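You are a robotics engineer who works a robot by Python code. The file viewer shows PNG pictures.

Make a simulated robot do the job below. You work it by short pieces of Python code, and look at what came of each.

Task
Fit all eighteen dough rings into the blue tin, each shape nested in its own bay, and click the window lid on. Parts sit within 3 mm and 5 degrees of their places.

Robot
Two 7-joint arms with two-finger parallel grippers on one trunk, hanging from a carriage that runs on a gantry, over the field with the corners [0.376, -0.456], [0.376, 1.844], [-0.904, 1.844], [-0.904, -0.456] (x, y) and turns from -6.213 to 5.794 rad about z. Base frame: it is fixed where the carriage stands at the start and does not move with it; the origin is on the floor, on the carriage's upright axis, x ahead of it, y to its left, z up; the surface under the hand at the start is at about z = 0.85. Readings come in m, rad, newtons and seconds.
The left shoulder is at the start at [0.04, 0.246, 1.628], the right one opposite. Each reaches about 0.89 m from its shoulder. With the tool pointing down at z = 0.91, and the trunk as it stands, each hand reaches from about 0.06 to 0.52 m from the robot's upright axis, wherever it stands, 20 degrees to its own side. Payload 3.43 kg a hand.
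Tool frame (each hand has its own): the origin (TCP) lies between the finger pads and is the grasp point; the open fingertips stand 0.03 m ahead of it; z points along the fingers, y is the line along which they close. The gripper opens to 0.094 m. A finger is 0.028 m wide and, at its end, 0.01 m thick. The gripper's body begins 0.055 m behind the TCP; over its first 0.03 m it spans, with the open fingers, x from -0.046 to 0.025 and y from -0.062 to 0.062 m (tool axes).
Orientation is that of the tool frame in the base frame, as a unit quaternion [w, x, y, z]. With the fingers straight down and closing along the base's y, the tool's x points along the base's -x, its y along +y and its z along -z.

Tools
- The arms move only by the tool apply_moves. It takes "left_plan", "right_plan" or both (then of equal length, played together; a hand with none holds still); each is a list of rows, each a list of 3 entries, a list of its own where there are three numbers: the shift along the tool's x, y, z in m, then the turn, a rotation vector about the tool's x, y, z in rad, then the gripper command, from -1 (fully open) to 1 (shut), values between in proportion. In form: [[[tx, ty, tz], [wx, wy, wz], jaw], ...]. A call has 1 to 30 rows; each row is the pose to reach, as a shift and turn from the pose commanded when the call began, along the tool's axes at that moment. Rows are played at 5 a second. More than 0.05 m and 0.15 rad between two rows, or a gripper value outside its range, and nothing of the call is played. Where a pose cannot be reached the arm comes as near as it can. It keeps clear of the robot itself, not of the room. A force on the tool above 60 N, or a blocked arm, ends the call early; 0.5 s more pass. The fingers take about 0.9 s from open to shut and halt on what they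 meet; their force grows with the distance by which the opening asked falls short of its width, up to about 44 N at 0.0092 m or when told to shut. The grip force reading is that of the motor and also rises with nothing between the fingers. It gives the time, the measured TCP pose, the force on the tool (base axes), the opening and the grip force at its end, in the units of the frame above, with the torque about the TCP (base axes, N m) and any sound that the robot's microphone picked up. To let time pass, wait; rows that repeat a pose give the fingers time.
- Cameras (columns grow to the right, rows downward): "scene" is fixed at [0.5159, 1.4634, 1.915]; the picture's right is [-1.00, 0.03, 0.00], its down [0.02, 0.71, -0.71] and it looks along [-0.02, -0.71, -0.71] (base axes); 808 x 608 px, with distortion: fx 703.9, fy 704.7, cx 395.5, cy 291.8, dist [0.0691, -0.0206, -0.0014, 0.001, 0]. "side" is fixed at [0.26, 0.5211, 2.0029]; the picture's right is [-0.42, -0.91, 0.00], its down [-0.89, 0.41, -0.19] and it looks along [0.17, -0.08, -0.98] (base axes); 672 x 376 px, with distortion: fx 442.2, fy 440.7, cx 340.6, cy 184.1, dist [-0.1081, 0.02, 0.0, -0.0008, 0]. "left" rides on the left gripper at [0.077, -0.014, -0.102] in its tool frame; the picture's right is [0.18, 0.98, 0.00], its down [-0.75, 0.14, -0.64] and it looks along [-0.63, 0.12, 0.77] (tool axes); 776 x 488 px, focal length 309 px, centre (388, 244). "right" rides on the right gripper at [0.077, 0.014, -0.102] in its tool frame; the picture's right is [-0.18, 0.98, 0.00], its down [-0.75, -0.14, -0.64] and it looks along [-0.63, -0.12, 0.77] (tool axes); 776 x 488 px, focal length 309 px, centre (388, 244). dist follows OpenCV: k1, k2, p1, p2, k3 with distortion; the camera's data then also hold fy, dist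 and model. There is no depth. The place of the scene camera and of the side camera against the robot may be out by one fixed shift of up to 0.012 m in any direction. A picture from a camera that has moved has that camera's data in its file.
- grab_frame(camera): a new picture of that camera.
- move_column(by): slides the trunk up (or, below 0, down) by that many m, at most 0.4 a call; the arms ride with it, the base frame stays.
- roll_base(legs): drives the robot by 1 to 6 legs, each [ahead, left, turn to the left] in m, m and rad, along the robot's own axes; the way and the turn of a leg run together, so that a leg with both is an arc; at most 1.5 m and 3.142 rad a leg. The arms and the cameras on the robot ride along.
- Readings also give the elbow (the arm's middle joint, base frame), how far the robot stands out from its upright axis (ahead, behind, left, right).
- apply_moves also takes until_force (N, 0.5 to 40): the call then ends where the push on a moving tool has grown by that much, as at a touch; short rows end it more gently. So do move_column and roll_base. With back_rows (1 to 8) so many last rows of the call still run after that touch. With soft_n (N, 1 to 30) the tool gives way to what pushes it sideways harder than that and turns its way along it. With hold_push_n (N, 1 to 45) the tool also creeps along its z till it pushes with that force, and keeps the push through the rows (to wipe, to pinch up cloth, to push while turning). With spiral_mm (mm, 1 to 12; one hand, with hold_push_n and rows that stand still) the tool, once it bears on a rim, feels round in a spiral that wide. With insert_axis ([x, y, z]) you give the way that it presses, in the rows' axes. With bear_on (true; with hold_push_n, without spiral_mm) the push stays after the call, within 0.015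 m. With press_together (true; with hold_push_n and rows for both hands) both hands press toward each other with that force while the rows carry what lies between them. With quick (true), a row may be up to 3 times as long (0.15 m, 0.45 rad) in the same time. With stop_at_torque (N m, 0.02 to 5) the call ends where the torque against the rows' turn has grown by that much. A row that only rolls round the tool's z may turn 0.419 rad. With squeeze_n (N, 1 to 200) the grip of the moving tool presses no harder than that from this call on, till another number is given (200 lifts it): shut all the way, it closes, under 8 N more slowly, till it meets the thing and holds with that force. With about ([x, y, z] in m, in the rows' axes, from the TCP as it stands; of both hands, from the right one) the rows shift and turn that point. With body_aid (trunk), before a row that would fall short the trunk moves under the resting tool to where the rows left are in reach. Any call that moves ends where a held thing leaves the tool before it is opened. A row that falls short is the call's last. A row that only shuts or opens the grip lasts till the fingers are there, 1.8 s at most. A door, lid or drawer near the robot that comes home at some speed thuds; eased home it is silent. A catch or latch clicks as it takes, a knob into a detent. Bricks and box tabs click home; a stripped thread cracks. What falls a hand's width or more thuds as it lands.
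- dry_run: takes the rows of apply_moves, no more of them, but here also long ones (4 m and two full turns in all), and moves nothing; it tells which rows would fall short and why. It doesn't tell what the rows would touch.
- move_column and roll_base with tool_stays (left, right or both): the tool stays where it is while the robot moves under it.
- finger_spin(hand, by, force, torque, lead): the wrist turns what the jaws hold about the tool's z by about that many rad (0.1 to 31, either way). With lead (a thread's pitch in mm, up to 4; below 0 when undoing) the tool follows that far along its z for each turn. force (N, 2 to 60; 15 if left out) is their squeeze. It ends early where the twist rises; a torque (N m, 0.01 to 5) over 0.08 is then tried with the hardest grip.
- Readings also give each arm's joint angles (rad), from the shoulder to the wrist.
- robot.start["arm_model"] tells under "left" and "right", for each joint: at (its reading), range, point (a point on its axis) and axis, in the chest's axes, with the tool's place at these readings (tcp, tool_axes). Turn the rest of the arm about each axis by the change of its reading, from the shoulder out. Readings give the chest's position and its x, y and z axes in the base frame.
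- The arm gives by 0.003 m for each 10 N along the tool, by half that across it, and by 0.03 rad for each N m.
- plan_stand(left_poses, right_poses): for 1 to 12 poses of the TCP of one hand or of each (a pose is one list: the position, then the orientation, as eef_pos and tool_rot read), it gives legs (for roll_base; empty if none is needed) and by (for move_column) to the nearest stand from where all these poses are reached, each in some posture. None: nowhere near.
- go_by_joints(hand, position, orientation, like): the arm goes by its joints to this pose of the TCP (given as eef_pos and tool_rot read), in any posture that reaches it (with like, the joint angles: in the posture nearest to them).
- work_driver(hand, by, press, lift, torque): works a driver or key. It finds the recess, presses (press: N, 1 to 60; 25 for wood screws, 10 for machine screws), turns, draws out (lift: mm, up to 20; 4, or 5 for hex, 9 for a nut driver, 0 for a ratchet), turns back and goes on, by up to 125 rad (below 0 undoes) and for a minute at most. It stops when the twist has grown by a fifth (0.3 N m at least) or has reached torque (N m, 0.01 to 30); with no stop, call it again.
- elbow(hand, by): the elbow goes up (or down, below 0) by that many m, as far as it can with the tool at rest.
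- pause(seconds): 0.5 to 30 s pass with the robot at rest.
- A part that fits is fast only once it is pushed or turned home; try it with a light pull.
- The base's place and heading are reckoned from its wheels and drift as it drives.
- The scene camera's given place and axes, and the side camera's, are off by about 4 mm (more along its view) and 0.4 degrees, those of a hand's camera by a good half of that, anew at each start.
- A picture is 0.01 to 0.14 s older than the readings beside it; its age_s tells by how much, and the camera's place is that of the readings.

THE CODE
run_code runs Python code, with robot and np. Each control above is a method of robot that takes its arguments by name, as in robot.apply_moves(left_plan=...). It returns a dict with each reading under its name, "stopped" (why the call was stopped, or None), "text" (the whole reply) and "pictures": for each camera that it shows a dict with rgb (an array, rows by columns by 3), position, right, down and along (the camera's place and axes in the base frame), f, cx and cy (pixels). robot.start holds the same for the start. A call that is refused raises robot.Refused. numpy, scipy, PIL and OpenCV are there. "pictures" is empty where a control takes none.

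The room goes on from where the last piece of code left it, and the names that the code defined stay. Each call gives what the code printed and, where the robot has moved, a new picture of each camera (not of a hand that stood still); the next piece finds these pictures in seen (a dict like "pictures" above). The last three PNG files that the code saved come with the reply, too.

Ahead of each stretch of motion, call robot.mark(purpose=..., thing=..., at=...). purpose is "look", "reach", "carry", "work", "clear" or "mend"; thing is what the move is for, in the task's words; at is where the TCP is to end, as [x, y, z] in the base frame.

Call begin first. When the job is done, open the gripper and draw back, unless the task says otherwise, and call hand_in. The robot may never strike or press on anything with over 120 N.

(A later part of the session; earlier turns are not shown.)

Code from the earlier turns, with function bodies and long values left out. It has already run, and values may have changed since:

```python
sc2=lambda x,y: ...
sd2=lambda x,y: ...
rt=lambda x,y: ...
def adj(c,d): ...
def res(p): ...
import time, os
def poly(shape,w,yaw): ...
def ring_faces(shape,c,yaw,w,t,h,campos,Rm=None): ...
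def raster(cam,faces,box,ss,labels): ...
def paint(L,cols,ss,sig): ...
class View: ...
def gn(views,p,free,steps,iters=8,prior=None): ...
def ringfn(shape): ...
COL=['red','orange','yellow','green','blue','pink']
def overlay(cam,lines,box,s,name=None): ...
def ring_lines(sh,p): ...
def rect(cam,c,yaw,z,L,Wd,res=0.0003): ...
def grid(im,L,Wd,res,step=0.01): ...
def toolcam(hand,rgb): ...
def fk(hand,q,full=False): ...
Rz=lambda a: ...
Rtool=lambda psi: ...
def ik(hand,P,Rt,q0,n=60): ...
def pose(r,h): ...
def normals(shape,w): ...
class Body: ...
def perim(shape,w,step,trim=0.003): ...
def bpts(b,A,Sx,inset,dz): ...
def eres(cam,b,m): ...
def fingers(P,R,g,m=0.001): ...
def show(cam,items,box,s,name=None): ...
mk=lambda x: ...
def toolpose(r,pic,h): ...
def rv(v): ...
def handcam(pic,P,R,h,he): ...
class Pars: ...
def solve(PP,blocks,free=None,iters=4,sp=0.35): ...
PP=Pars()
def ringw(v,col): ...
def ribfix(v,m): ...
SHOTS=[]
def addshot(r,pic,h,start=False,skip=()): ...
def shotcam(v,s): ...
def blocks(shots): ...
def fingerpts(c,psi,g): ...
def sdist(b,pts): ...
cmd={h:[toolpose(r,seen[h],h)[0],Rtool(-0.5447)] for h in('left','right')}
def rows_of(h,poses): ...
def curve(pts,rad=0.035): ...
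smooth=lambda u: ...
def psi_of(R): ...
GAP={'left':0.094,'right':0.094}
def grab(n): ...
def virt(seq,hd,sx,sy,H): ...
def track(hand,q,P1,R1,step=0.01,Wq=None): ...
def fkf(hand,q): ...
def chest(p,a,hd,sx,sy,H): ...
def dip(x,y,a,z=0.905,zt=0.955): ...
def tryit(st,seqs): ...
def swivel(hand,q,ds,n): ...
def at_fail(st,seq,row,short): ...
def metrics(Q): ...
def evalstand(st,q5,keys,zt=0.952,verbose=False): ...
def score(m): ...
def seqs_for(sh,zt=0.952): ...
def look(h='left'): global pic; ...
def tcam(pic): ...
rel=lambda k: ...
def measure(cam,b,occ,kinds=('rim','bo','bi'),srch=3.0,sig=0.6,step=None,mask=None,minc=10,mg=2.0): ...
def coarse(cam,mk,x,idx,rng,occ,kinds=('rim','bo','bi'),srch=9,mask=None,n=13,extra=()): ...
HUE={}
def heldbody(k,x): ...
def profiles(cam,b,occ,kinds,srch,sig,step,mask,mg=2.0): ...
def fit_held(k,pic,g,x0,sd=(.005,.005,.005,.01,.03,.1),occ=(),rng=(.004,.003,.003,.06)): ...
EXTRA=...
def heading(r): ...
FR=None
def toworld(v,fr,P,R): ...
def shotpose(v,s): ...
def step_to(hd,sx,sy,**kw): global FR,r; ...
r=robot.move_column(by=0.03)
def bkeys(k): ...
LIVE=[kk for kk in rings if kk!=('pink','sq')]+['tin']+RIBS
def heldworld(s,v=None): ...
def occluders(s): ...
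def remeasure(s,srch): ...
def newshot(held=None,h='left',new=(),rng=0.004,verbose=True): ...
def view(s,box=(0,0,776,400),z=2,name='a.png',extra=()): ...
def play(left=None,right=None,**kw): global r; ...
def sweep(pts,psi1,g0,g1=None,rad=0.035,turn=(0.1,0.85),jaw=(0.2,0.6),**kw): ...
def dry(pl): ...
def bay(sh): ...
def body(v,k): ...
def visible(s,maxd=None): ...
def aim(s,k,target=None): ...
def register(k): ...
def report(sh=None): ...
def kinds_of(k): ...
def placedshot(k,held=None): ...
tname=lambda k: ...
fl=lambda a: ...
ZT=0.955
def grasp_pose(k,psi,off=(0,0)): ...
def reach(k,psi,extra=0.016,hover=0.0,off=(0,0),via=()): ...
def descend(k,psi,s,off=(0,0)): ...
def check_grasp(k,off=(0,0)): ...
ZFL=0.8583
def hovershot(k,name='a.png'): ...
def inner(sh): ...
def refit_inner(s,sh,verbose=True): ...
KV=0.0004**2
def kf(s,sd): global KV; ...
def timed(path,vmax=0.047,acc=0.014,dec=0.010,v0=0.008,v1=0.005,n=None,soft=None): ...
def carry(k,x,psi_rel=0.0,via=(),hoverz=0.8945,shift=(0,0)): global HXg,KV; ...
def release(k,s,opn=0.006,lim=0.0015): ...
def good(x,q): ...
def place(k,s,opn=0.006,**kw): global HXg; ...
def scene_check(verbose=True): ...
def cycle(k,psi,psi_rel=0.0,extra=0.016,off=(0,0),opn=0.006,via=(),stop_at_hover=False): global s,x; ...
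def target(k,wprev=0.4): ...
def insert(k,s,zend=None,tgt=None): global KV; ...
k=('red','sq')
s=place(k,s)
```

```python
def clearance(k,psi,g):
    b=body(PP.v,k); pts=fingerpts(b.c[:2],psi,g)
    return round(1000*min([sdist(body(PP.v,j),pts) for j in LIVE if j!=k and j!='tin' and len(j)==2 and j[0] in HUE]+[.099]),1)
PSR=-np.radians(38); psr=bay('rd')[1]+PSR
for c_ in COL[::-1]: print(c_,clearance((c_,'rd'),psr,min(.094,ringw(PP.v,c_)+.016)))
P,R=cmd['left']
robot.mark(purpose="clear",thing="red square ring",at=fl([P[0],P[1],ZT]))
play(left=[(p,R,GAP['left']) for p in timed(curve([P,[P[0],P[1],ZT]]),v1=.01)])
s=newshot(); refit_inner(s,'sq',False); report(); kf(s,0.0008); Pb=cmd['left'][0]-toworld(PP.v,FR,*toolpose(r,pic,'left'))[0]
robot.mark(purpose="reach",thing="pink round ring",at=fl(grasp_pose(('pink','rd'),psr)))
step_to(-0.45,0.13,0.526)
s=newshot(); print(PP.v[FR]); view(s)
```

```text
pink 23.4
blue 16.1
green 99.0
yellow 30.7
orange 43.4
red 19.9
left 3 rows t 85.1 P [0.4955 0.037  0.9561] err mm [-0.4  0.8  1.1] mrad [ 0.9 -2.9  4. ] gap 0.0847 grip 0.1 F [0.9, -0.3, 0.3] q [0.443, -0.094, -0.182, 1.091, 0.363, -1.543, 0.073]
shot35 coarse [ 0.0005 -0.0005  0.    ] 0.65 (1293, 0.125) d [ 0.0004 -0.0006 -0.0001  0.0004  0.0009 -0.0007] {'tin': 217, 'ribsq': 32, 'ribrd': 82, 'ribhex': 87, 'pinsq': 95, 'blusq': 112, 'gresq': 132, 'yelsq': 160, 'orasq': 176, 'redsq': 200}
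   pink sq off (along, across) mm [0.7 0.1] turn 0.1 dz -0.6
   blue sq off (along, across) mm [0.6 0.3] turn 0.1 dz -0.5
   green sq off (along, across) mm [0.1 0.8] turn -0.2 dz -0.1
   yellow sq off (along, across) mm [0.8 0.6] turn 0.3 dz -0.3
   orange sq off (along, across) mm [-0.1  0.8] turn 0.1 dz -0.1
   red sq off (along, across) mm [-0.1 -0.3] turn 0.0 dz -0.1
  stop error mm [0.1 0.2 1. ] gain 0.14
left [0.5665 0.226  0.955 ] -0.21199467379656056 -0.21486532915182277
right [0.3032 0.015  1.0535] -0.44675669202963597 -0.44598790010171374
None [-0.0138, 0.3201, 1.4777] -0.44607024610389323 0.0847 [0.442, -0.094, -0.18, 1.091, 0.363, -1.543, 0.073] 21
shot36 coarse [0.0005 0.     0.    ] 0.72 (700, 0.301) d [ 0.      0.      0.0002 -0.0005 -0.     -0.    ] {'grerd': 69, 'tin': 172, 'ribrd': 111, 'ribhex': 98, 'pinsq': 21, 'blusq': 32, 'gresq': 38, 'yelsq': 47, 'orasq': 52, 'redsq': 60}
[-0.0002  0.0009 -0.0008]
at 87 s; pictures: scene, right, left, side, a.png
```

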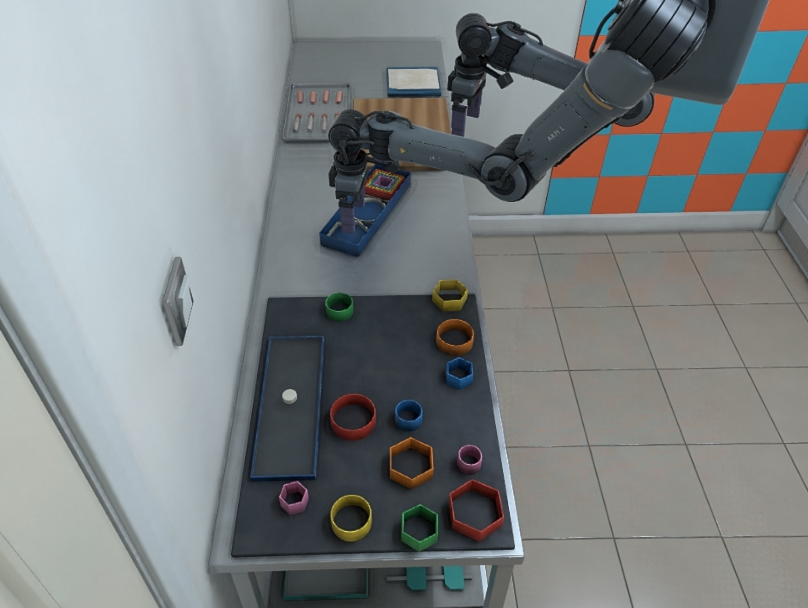

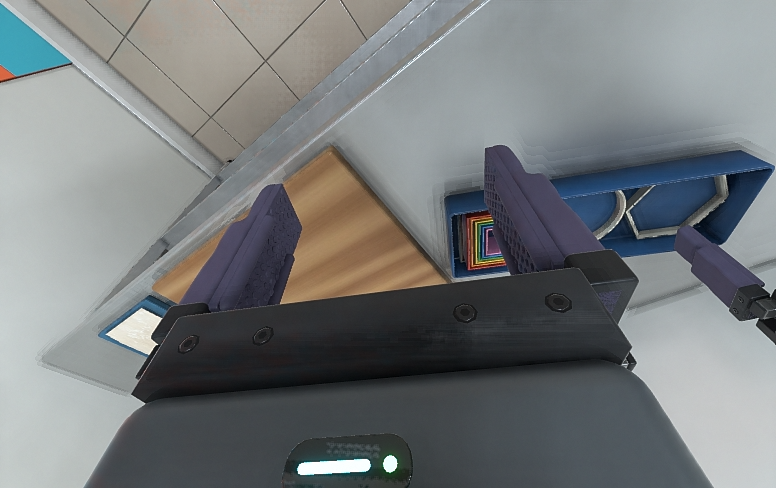

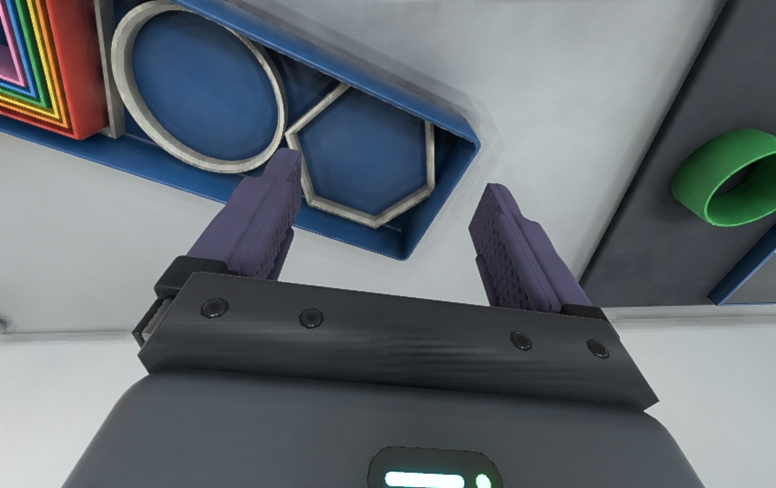

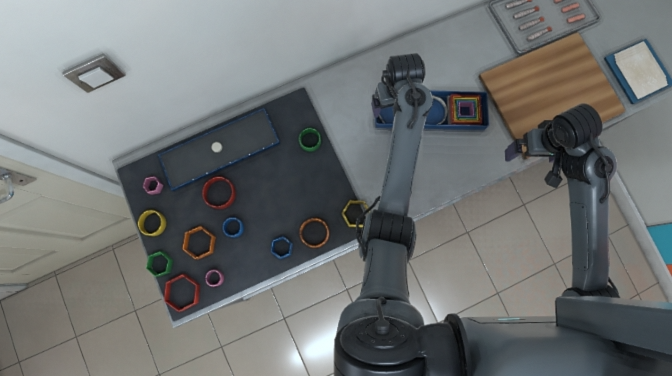

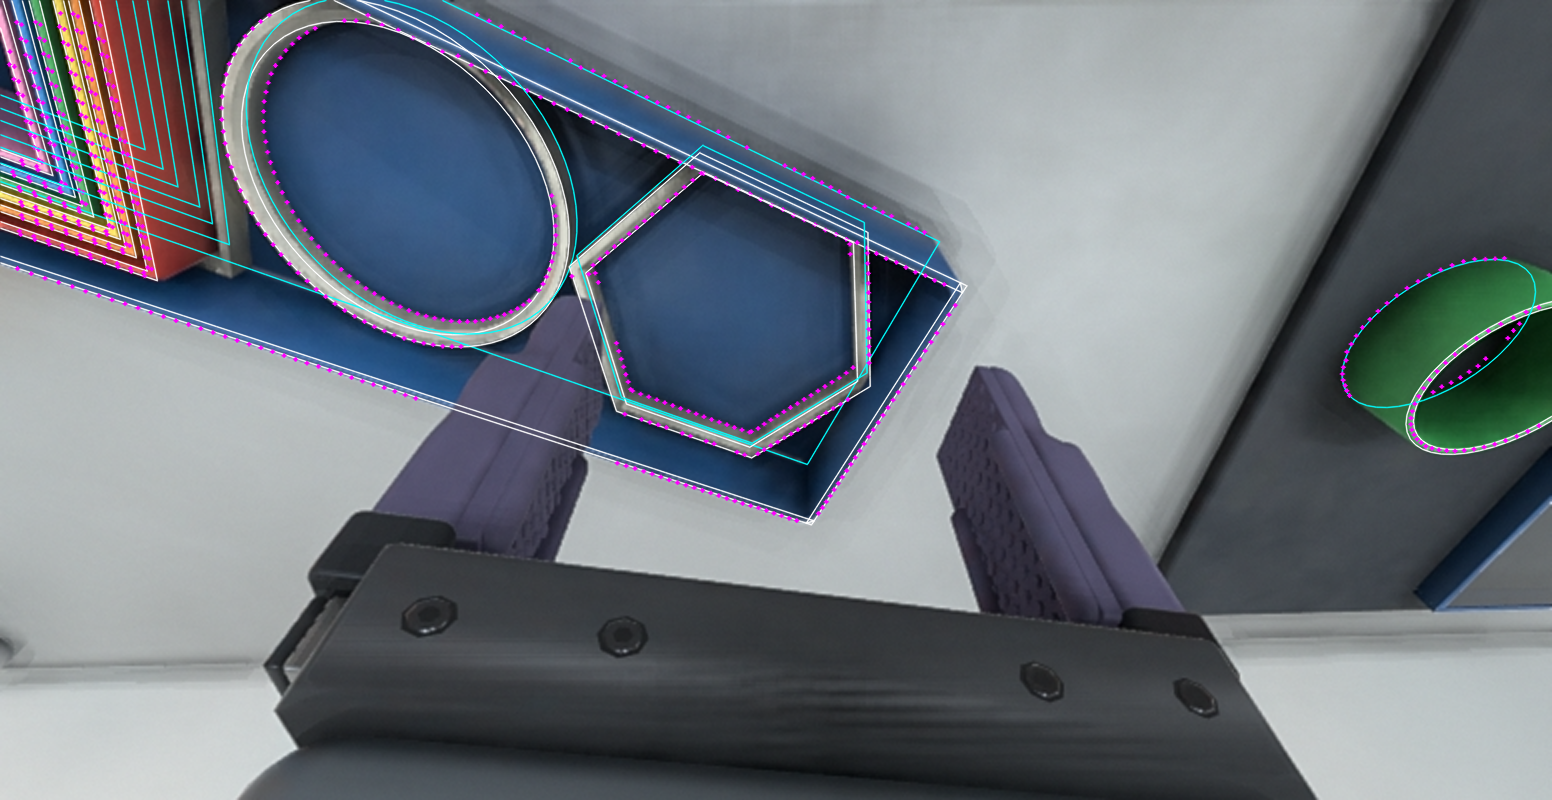

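```python
t0=time.time()
old={kk:PP.v[kk].copy() for kk in('tin','bays','he_left','rib','tind','dims','z','zin')}; Pold=shotpose(PP.v,SHOTS[35])[0]
print(solve(PP,blocks(SHOTS)+EXTRA,iters=2)); remeasure(s,1.5); print(solve(PP,blocks(SHOTS)+EXTRA,iters=2),time.time()-t0)
for kk in old: print(kk,PP.v[kk],(PP.v[kk]-old[kk]))
print(FR,PP.v[FR],PP.v[s['key']],{kk:round(float(1.48*np.median(np.abs(fn(PP.v)))),2) for kk,(ks,fn) in zip(s['m'],blocks([s]))}); report()
print(shotpose(PP.v,s)[0],cmd['left'][0],shotpose(PP.v,SHOTS[35])[0]-Pold)
```

```text
(21546, 0.109)
(21539, 0.107) 15.569607496261597
tin [0.536  0.1199 0.8906 1.1225] [ 0.0001  0.     -0.0001 -0.0008]
bays [-0.0928  0.0001  0.0992] [-0.0001 -0.0002  0.    ]
he_left [-0.0014 -0.0016  0.0005 -0.0002  0.0023  0.0054] [-0.0001  0.     -0.0001 -0.0003  0.0004  0.0005]
rib [0.0906 0.0043 0.0224 0.0095 0.8776] [-0.0002 -0.     -0.0003  0.      0.0159]
tind [0.3029 0.0987 0.0025 0.0358] [ 0.0003  0.0006  0.0004 -0.0005]
dims [0.0389 0.008  0.0017 0.0298] [-0.0004  0.     -0.0003  0.0004]
z [0.89   0.8803] [0.0005 0.0004]
zin [0.8882] [-0.0001]
fr72 [-0.0002  0.0008 -0.0006] [ 0.      0.      0.0003 -0.0003 -0.     -0.    ] {('green', 'rd'): 0.13, 'tin': 0.2, ('rib', 'rd'): 0.12, ('rib', 'hex'): 0.08, ('pink', 'sq', 'in'): 0.08, ('blue', 'sq', 'in'): 0.07, ('green', 'sq', 'in'): 0.11, ('yellow', 'sq', 'in'): 0.11, ('orange', 'sq', 'in'): 0.09, ('red', 'sq', 'in'): 0.08}
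   pink sq off (along, across) mm [0.7 0.2] turn 0.2 dz -0.0
   blue sq off (along, across) mm [0.5 0.4] turn 0.1 dz 0.0
   green sq off (along, across) mm [0.1 0.7] turn -0.2 dz 0.0
   yellow sq off (along, across) mm [0.8 0.5] turn 0.3 dz -0.0
   orange sq off (along, across) mm [-0.1  0.6] turn 0.1 dz -0.0
   red sq off (along, across) mm [-0.1 -0.4] turn 0.1 dz -0.0
[0.5669 0.2263 0.9553] [0.5665 0.226  0.955 ] [-0.0001 -0.0002 -0.0002]
at 87 s; pictures: none, as the robot has not moved
```

```python
cmd['left'][0]=shotpose(PP.v,s)[0].copy(); KV=0.0009**2
psr=bay('rd')[1]+PSR
k=('pink','rd'); cycle(k,psr,psi_rel=PSR,stop_at_hover=True)
```

```text
scene check, doubtful: [(('pink', 'hex'), 21, 24, 0.52)]
left 18 rows t 90.8 P [0.363  0.8176 0.9073] err mm [-1.5 -0.3  1.3] mrad [1.7 3.5 4.7] gap 0.0551 grip 0.1 F [0.3, 0.4, 0.8] q [-0.021, -0.042, 1.382, 1.59, -0.284, -1.543, -1.759]
shot37 coarse [-0.001  -0.0005  0.    ] 0.77 (304, 0.128) d [-0.0006 -0.0004 -0.0002  0.0008 -0.0002  0.0005] {'yelrd': 47, 'pinrd': 69, 'redhex': 69, 'orahex': 47, 'grehex': 51, 'pinhex': 21}
vision err mm [-2.1 -0.7  1.2] ring samples 69 ring res 0.08
between fingers [-0.0004  0.0022  0.0171  0.0008  0.0012  0.    ] (0.76, 164, 0.119) expected [-0.0004  0.0015  0.0173]
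left 23 rows t 96.1 P [0.5353 0.1203 0.9433] err mm [-0.5 -0.2  1.7] mrad [1.3 4.3 5.4] gap 0.0394 grip 19.1 F [0.5, -0.6, 0.3] q [0.602, -0.199, -0.276, 0.778, 0.017, -1.412, -0.339]
in hand [-0.0005  0.0001  0.017  -0.0022 -0.0014  0.    ] (0.63, 96, 0.135) was [-0.0004  0.0171]
shot38 coarse [ 0.     -0.0005  0.    ] 0.66 (817, 0.12) d [ 0.     -0.0003  0.0001 -0.     -0.0009 -0.0007] {'tin': 194, 'ribrd': 61, 'ribhex': 97, 'pinsq': 57, 'blusq': 67, 'gresq': 68, 'yelsq': 82, 'orasq': 92, 'redsq': 99}
vision err [-0.5 -0.4  1.8] aim mm [0.6 0.4 0. ] deg 0.0 bottom 0.8962
  stop error mm [-0.5 -0.4  1.7] gain 0.42
waiting at the hover
at 96 s; pictures: scene, left, side, a.png
```

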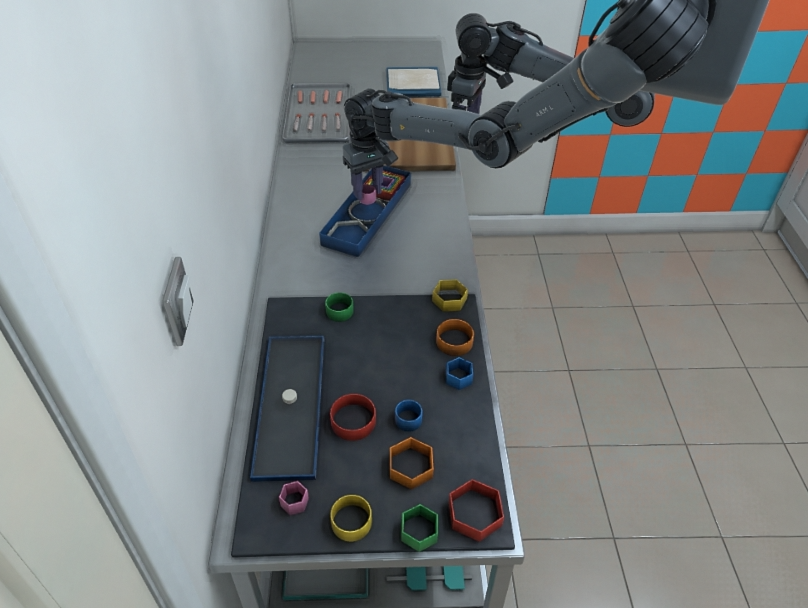

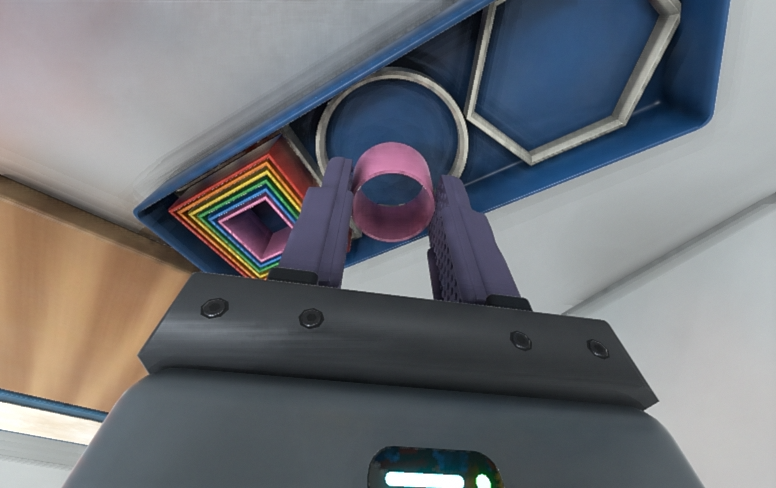

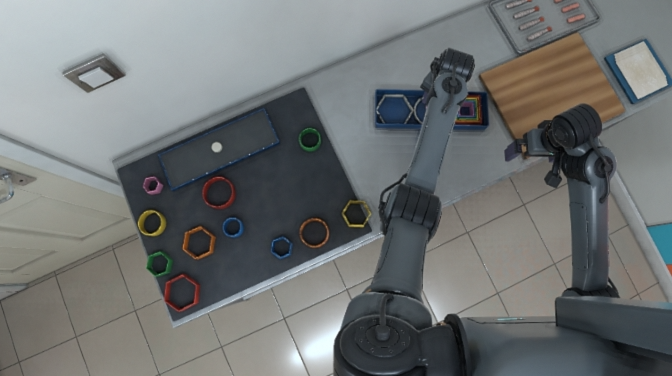

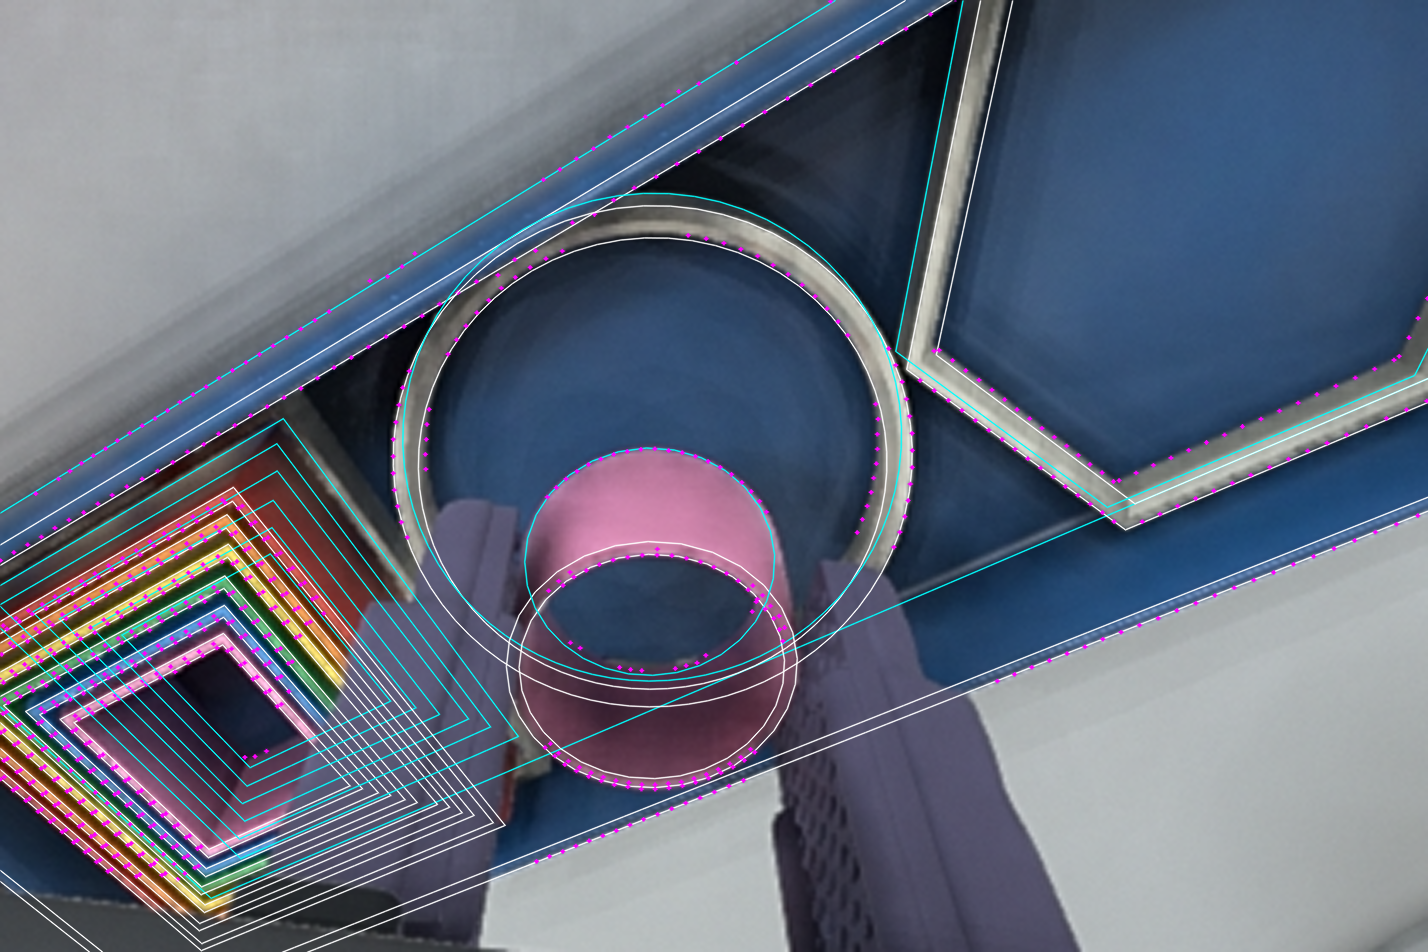

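```python
_play=play
def play(left=None,right=None,**kw):
    if left is not None and 'until_force' in kw: dry(left)
    return _play(left=left,right=right,**kw)
s=place(k,s)
```

```text
left 9 rows t 98.2 P [0.5363 0.1211 0.9053] err mm [ 0.3  0.7 -0.6] mrad [2.8 4.  5.7] gap 0.0394 grip 19.2 F [-0.1, -0.3, 0.5] q [0.681, -0.218, -0.257, 0.532, 0.01, -1.246, -0.335]
in hand [-0.0007  0.0002  0.0173 -0.001  -0.002   0.    ] (0.61, 92, 0.072) was [-0.0004  0.0171]
shot39 coarse [-0.0005 -0.0005  0.    ] 0.66 (638, 0.133) d [-0.0004 -0.0006 -0.0002 -0.0012 -0.0006 -0.0004] {'tin': 175, 'ribsq': 6, 'ribrd': 52, 'ribhex': 97, 'pinsq': 35, 'blusq': 39, 'gresq': 49, 'yelsq': 53, 'orasq': 63, 'redsq': 69}
vision err [-0.1  0.1 -0.8] aim mm [ 0.1 -0.1  0. ] deg 0.0 bottom 0.858
  stop error mm [-0.1  0.1 -0.8] gain 0.58
before letting go: off [0.1 0.  0. ] above floor -0.4
left 1 rows t 99.0 P [0.5365 0.121  0.9056] err mm [0.7 0.6 0.1] mrad [2.8 4.  5.7] gap 0.0445 grip 0.1 F [0.0, -0.2, 0.5] q [0.681, -0.218, -0.257, 0.534, 0.01, -1.246, -0.335]
   pink rd off (along, across) mm [ 0.3 -0.3] turn 0.0 dz -0.3
at 99 s; pictures: scene, left, side, a.png
```

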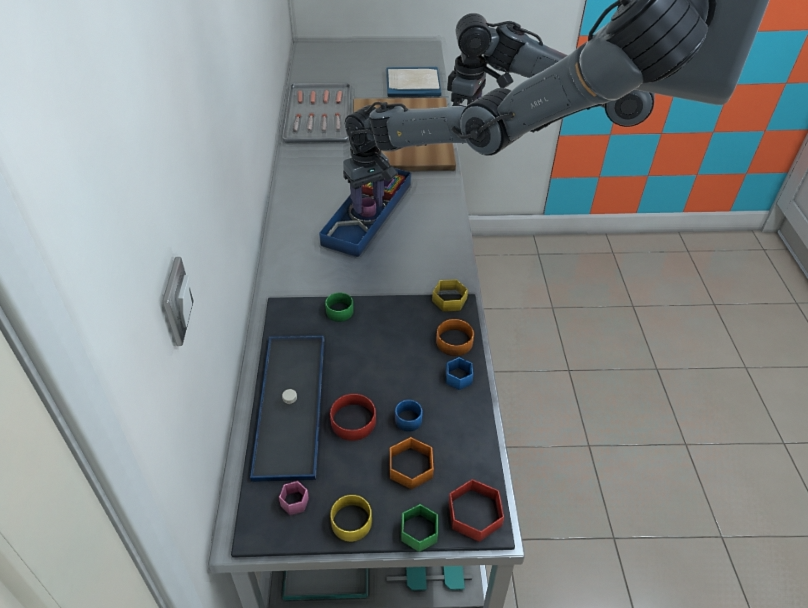

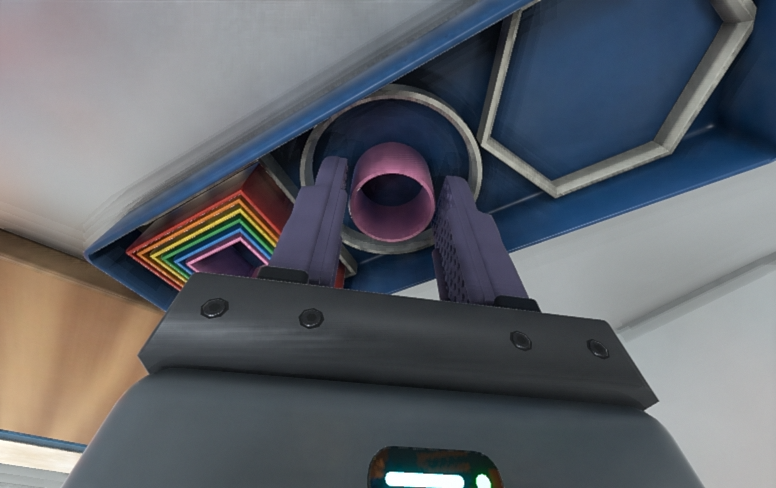

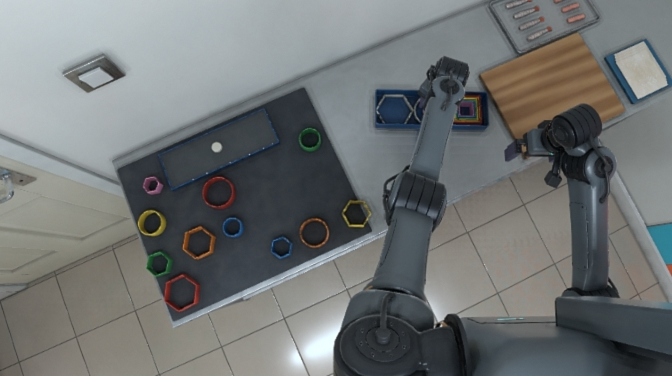

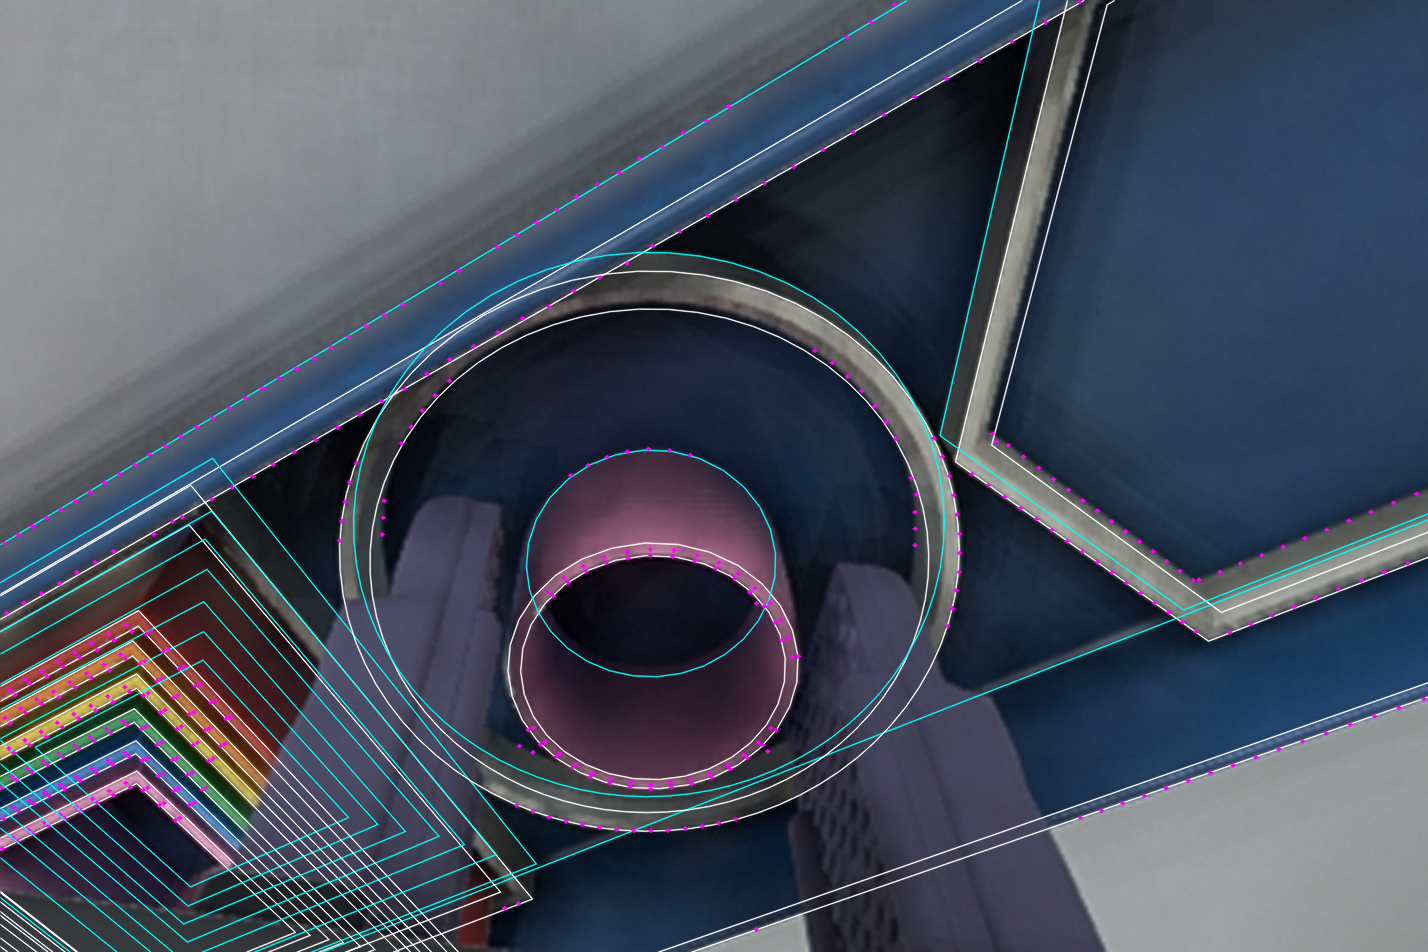

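```python
import io, contextlib
def brief(fn,*a,**kw):
    buf=io.StringIO()
    try:
        with contextlib.redirect_stdout(buf): fn(*a,**kw)
    finally:
        L=buf.getvalue().split('\n'); last=max([i for i,l in enumerate(L) if l.startswith('left ')]+[0])
        print('\n'.join(l for i,l in enumerate(L) if not l.startswith('shot') and not(('off (along' in l) and i<last) and not(l.startswith('  refit') and 'MOVED' not in l)))
k=('blue','rd'); brief(cycle,k,psr,psi_rel=PSR)
```

```text
scene check, doubtful: [(('pink', 'hex'), 21, 24, 0.54)]
left 18 rows t 103.2 P [0.4629 0.7272 0.908 ] err mm [-0.6  1.6  2. ] mrad [1.4 5.  1. ] gap 0.0623 grip 0.0 F [-0.7, 0.7, -0.3] q [-0.007, 0.016, 1.042, 1.534, -0.372, -1.543, -1.335]
vision err mm [-0.6  1.2  2.2] ring samples 89 ring res 0.11
between fingers [-0.0013  0.0001  0.0182 -0.0005  0.0021  0.    ] (0.8, 202, 0.112) expected [-0.0018 -0.0001  0.018 ]
left 20 rows t 108.2 P [0.5359 0.1226 0.9422] err mm [ 0.3  1.3 -0.6] mrad [1.7 0.4 2.3] gap 0.0473 grip 22.2 F [0.8, 0.5, -0.4] q [0.602, -0.187, -0.281, 0.78, -0.051, -1.408, -0.278]
in hand [-0.0015  0.0002  0.0184  0.     -0.0041  0.    ] (0.59, 130, 0.157) was [-0.0013  0.0182]
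vision err [ 0.2  0.5 -1. ] aim mm [-0.3 -0.5  0. ] deg 0.0 bottom 0.8935
  stop error mm [ 0.2  0.5 -1. ] gain 0.18
left 10 rows t 110.5 P [0.5359 0.123  0.9069] err mm [ 0.4  1.8 -0.1] mrad [1.9 0.5 2.1] gap 0.0473 grip 21.9 F [-0.3, -0.2, 0.4] q [0.665, -0.202, -0.276, 0.571, -0.045, -1.264, -0.281]
in hand [-0.0014  0.0002  0.0183 -0.0018 -0.0015  0.    ] (0.64, 128, 0.084) was [-0.0013  0.0182]
vision err [-0.1  1.1 -0.2] aim mm [ 0.2 -1.2  0. ] deg 0.0 bottom 0.8586
  stop error mm [-0.1  1.1 -0.2] gain 0.38
before letting go: off [-0.1 -1.2  0. ] above floor 0.2
left 1 rows t 111.5 P [0.5361 0.1228 0.9071] err mm [0.6 1.2 0.1] mrad [1.8 0.3 2.1] gap 0.0527 grip 0.1 F [0.0, 0.3, 0.0] q [0.665, -0.202, -0.276, 0.571, -0.045, -1.264, -0.281]
   pink rd off (along, across) mm [ 0.4 -0.4] turn 0.0 dz -0.3
   blue rd off (along, across) mm [1.4 0.2] turn 0.0 dz -0.3
at 112 s; pictures: scene, left, side, a.png
```

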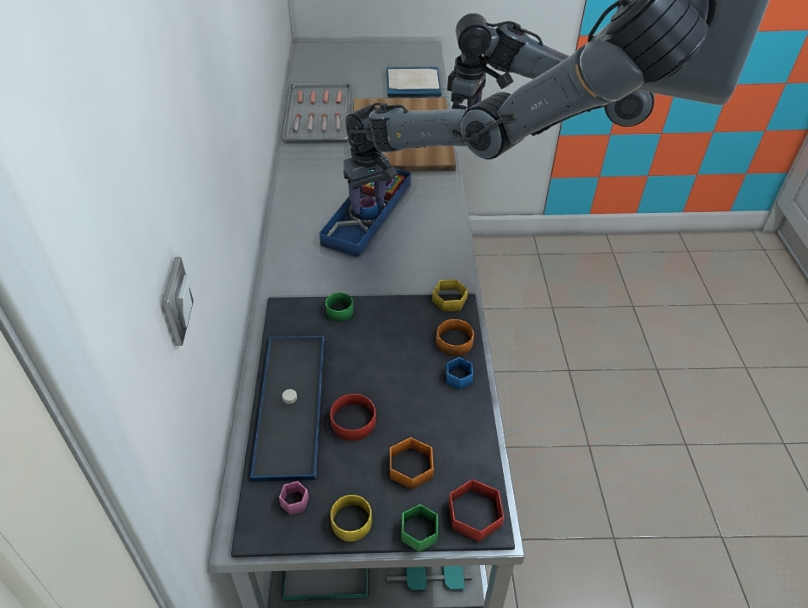

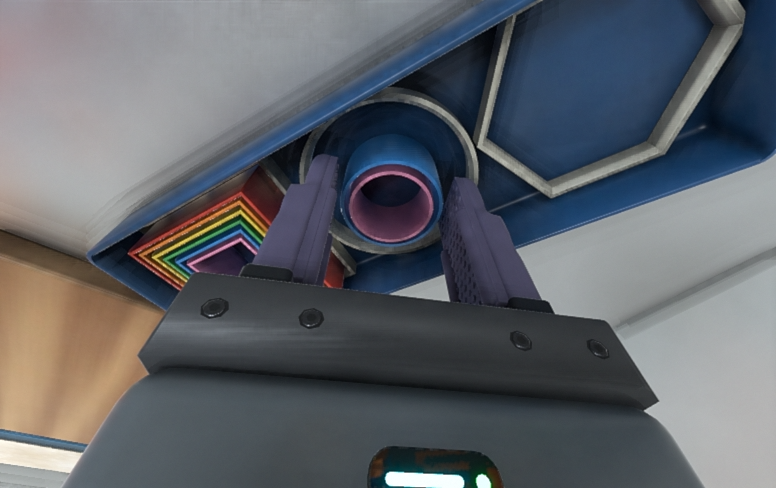

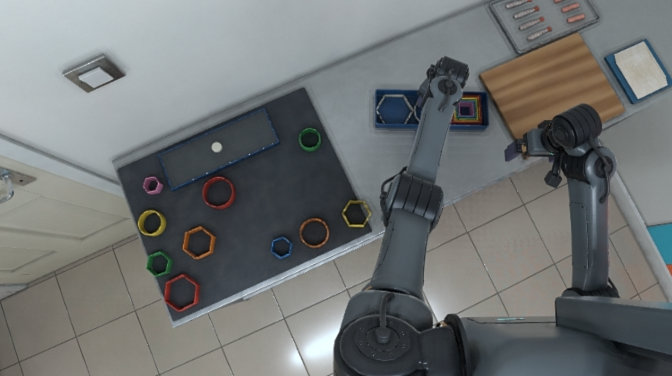

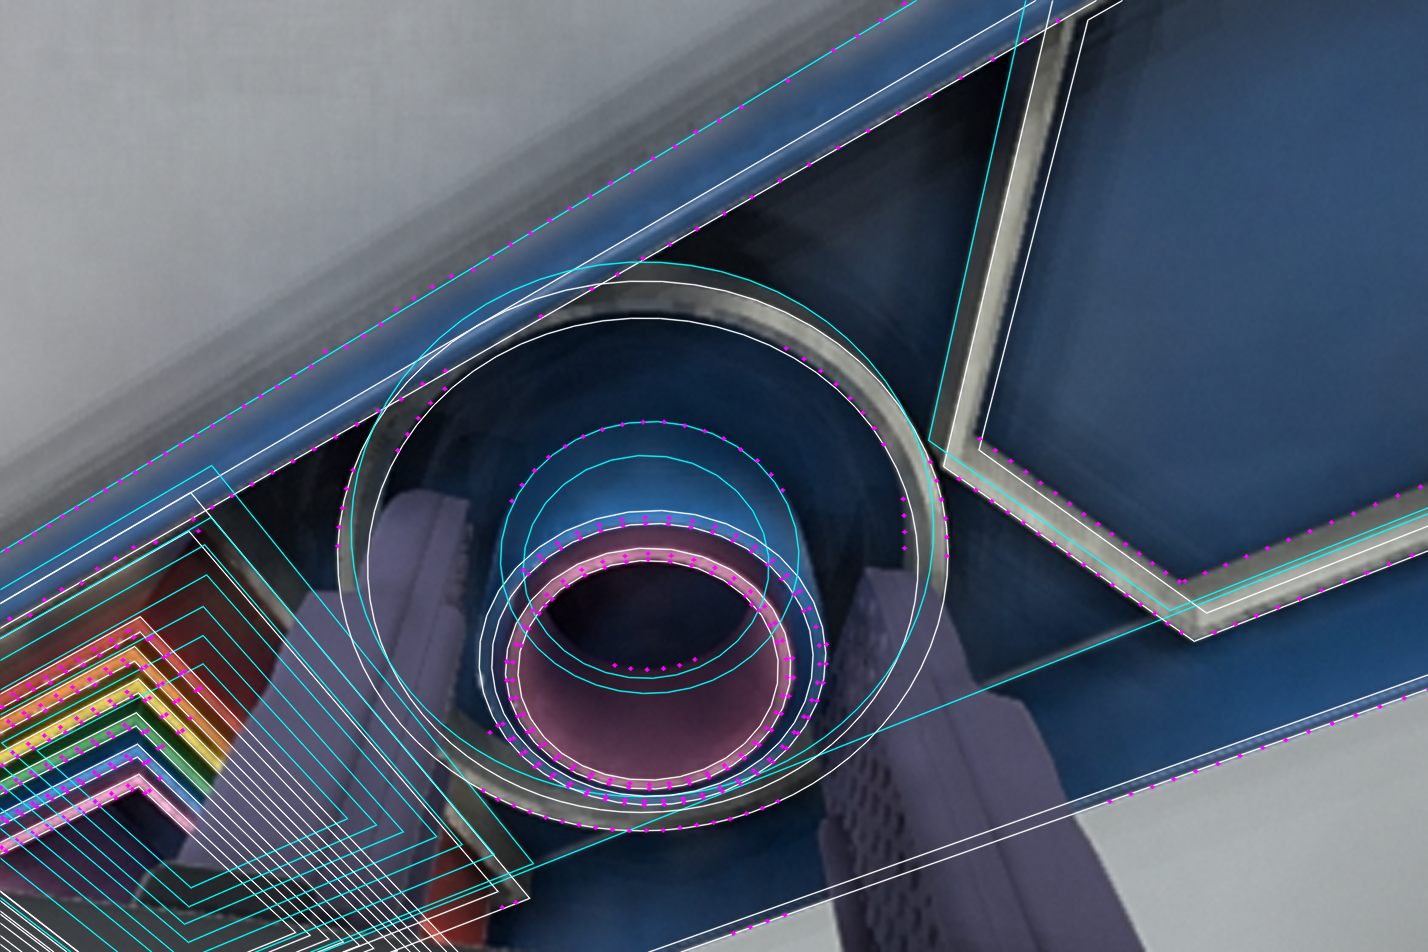

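```python
def target(k,wprev=0.5):
    c_,psi=bay(k[1]); i=COL.index(k[0])
    if i==5: return c_
    pv=PP.v[(COL[i+1],k[1],'in')][:2]; return c_+(0.3 if i==0 else wprev)*(pv-c_)
SQZ=0.0036
k=('green','rd'); brief(cycle,k,psr,psi_rel=PSR)
```

```text
scene check, doubtful: [(('pink', 'hex'), 21, 24, 0.53)]
left 12 rows t 114.5 P [0.5946 0.4524 0.9065] err mm [0.4 0.4 0.5] mrad [ 2.3  1.7 -0.7] gap 0.0706 grip 0.0 F [-0.3, 0.4, 0.2] q [0.241, 0.099, 0.291, 1.225, -0.241, -1.484, -0.733]
vision err mm [0.3 0.4 0.8] ring samples 77 ring res 0.1
between fingers [-0.0002 -0.0004  0.0168  0.0012  0.0039  0.    ] (0.64, 196, 0.167) expected [-0.0002 -0.0005  0.0165]
left 15 rows t 118.5 P [0.5372 0.1211 0.9405] err mm [ 1.   0.2 -0.8] mrad [1.7 1.2 0.6] gap 0.0553 grip 17.3 F [-0.4, -0.2, 0.4] q [0.609, -0.192, -0.279, 0.761, -0.026, -1.4, -0.302]
in hand [-0.0003  0.0002  0.0167  0.0081  0.0038  0.    ] (0.49, 134, 0.222) was [-0.0002  0.0168]
vision err [ 0.6 -0.9 -0.7] aim mm [-0.6  0.9  0. ] deg 0.0 bottom 0.8938
  stop error mm [ 0.6 -0.9 -0.7] gain 0.14
left 10 rows t 120.9 P [0.5359 0.1224 0.9047] err mm [-0.2  1.5 -0.9] mrad [2.4 0.9 0.8] gap 0.0553 grip 18.0 F [0.5, -0.5, -0.2] q [0.674, -0.209, -0.269, 0.546, -0.024, -1.25, -0.302]
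in hand [-0.0002  0.0002  0.0165  0.0004  0.0012  0.    ] (0.52, 128, 0.12) was [-0.0002  0.0168]
vision err [-0.1  0.8 -0.7] aim mm [ 0.1 -0.8  0. ] deg 0.0 bottom 0.8581
  stop error mm [-0.1  0.8 -0.7] gain 0.32
before letting go: off [-0.1 -1.5  0. ] above floor -0.1
left 1 rows t 121.6 P [0.5358 0.1223 0.9046] err mm [-0.3  1.2 -0.7] mrad [ 2.  -0.  -0.6] gap 0.0605 grip 0.1 F [-0.4, 0.5, -0.4] q [0.674, -0.209, -0.269, 0.546, -0.024, -1.25, -0.302]
   pink rd off (along, across) mm [ 0.7 -0.4] turn 0.0 dz -0.3
   blue rd off (along, across) mm [1.4 0.2] turn 0.0 dz -0.2
   green rd off (along, across) mm [1.6 0.6] turn 0.0 dz -0.3
at 122 s; pictures: scene, left, side, a.png
```

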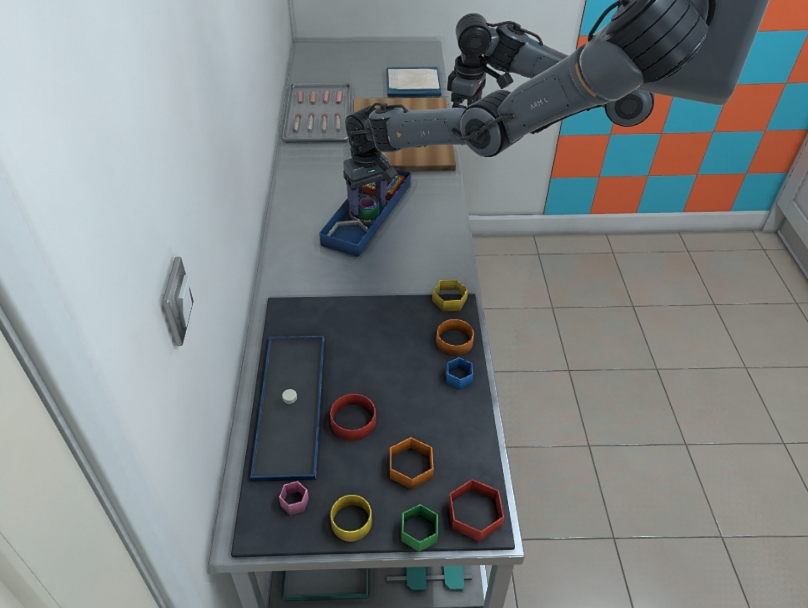

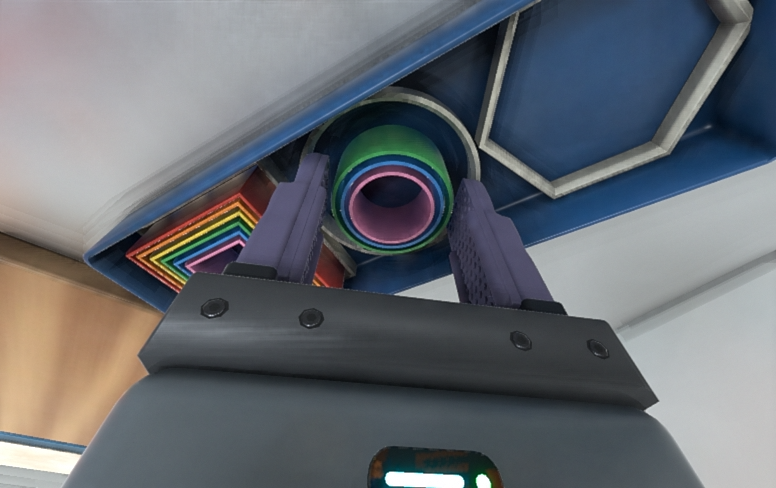

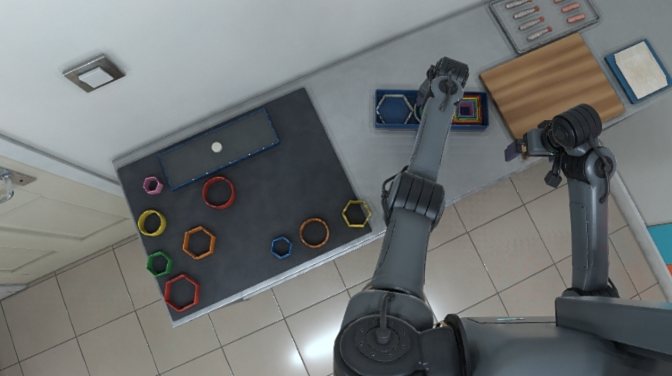

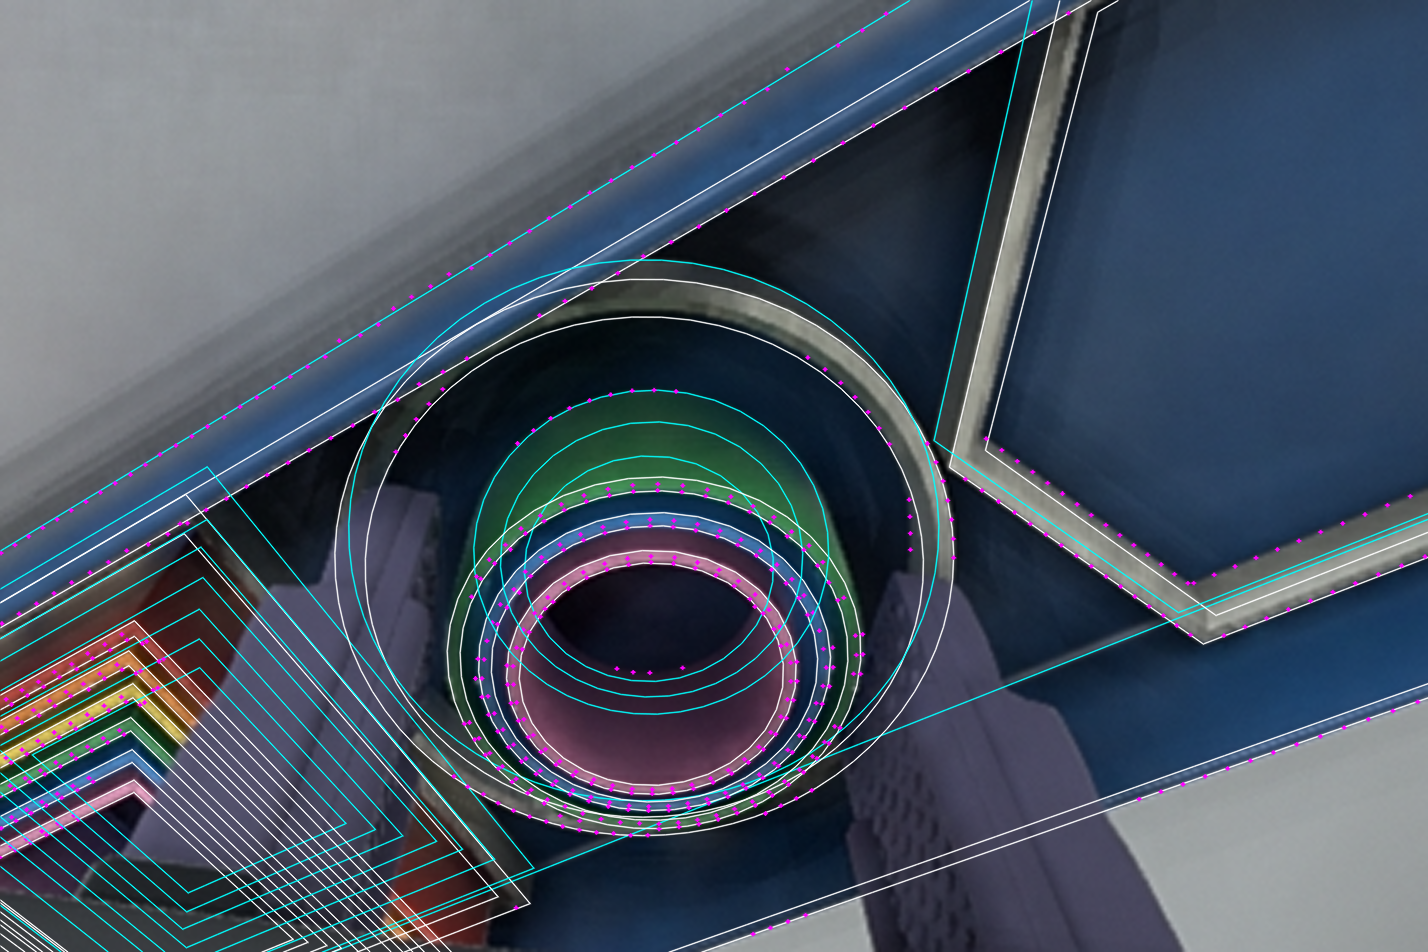

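```python
def target(k,wprev=0.35):
    c_,psi=bay(k[1]); i=COL.index(k[0])
    if i==5: return c_
    pv=PP.v[(COL[i+1],k[1],'in')][:2]; return c_+(0.3 if i==0 else wprev)*(pv-c_)
cmd['left'][0]=cmd['left'][0]+np.array([0,0.0002,0])
k=('yellow','rd'); brief(cycle,k,psr,psi_rel=PSR)
```

```text
scene check, doubtful: [(('pink', 'hex'), 20, 24, 0.51)]
left 22 rows t 126.4 P [0.5617 0.919  0.9096] err mm [-0.8  1.8  3.6] mrad [ 2.8 -1.5  5.9] gap 0.0795 grip 0.0 F [1.4, 1.0, 0.8] q [0.3, 0.744, 0.983, 0.412, -0.298, -1.175, -1.529]
vision err mm [-1.2  1.2  3.5] ring samples 119 ring res 0.15
between fingers [-0.0015  0.0005  0.0193  0.0059  0.0063  0.    ] (0.81, 273, 0.136) expected [-0.002  -0.0001  0.0196]
left 24 rows t 132.0 P [0.5349 0.1221 0.9437] err mm [-0.5  0.1 -0.1] mrad [ 2.7 -2.2  5.9] gap 0.0637 grip 20.0 F [-0.3, -0.7, -0.4] q [0.597, -0.178, -0.288, 0.798, -0.096, -1.417, -0.229]
in hand [-0.0015  0.0002  0.0193  0.0091  0.0073  0.    ] (0.67, 201, 0.235) was [-0.0015  0.0193]
vision err [-0.7 -0.6  0.1] aim mm [0.5 0.6 0. ] deg 0.0 bottom 0.8946
  stop error mm [-0.7 -0.6  0.1] gain 0.13
left 10 rows t 134.4 P [0.5364 0.1218 0.9087] err mm [ 1.1 -0.2  0.5] mrad [ 1.8 -1.6  5.9] gap 0.0637 grip 19.9 F [-0.3, -0.2, 0.1] q [0.667, -0.195, -0.288, 0.578, -0.08, -1.265, -0.236]
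in hand [-0.0014  0.0002  0.019   0.0033  0.0077  0.    ] (0.67, 177, 0.129) was [-0.0015  0.0193]
vision err [ 0.5 -0.9  0.3] aim mm [-0.5  0.9  0. ] deg 0.0 bottom 0.8591
  stop error mm [ 0.5 -0.9  0.3] gain 0.30
  refit green [ 0.1 -1.5] sc 0.83 (106, 0.103) sd 0.06 MOVED
before letting go: off [-0.5  0.3  0. ] above floor 0.9
left 1 rows t 135.1 P [0.5355 0.1227 0.9075] err mm [ 0.1  1.  -0.7] mrad [ 3.  -1.5  5.8] gap 0.0689 grip 0.0 F [1.2, -0.8, 0.9] q [0.663, -0.194, -0.288, 0.579, -0.082, -1.265, -0.236]
   pink rd off (along, across) mm [ 0.8 -0.4] turn 0.0 dz -0.2
   blue rd off (along, across) mm [1.4 0.2] turn 0.0 dz -0.1
   green rd off (along, across) mm [ 0.3 -0.1] turn 0.0 dz -0.4
   yellow rd off (along, across) mm [1.  0.2] turn 0.0 dz -0.2
at 135 s; pictures: scene, left, side, a.png
```

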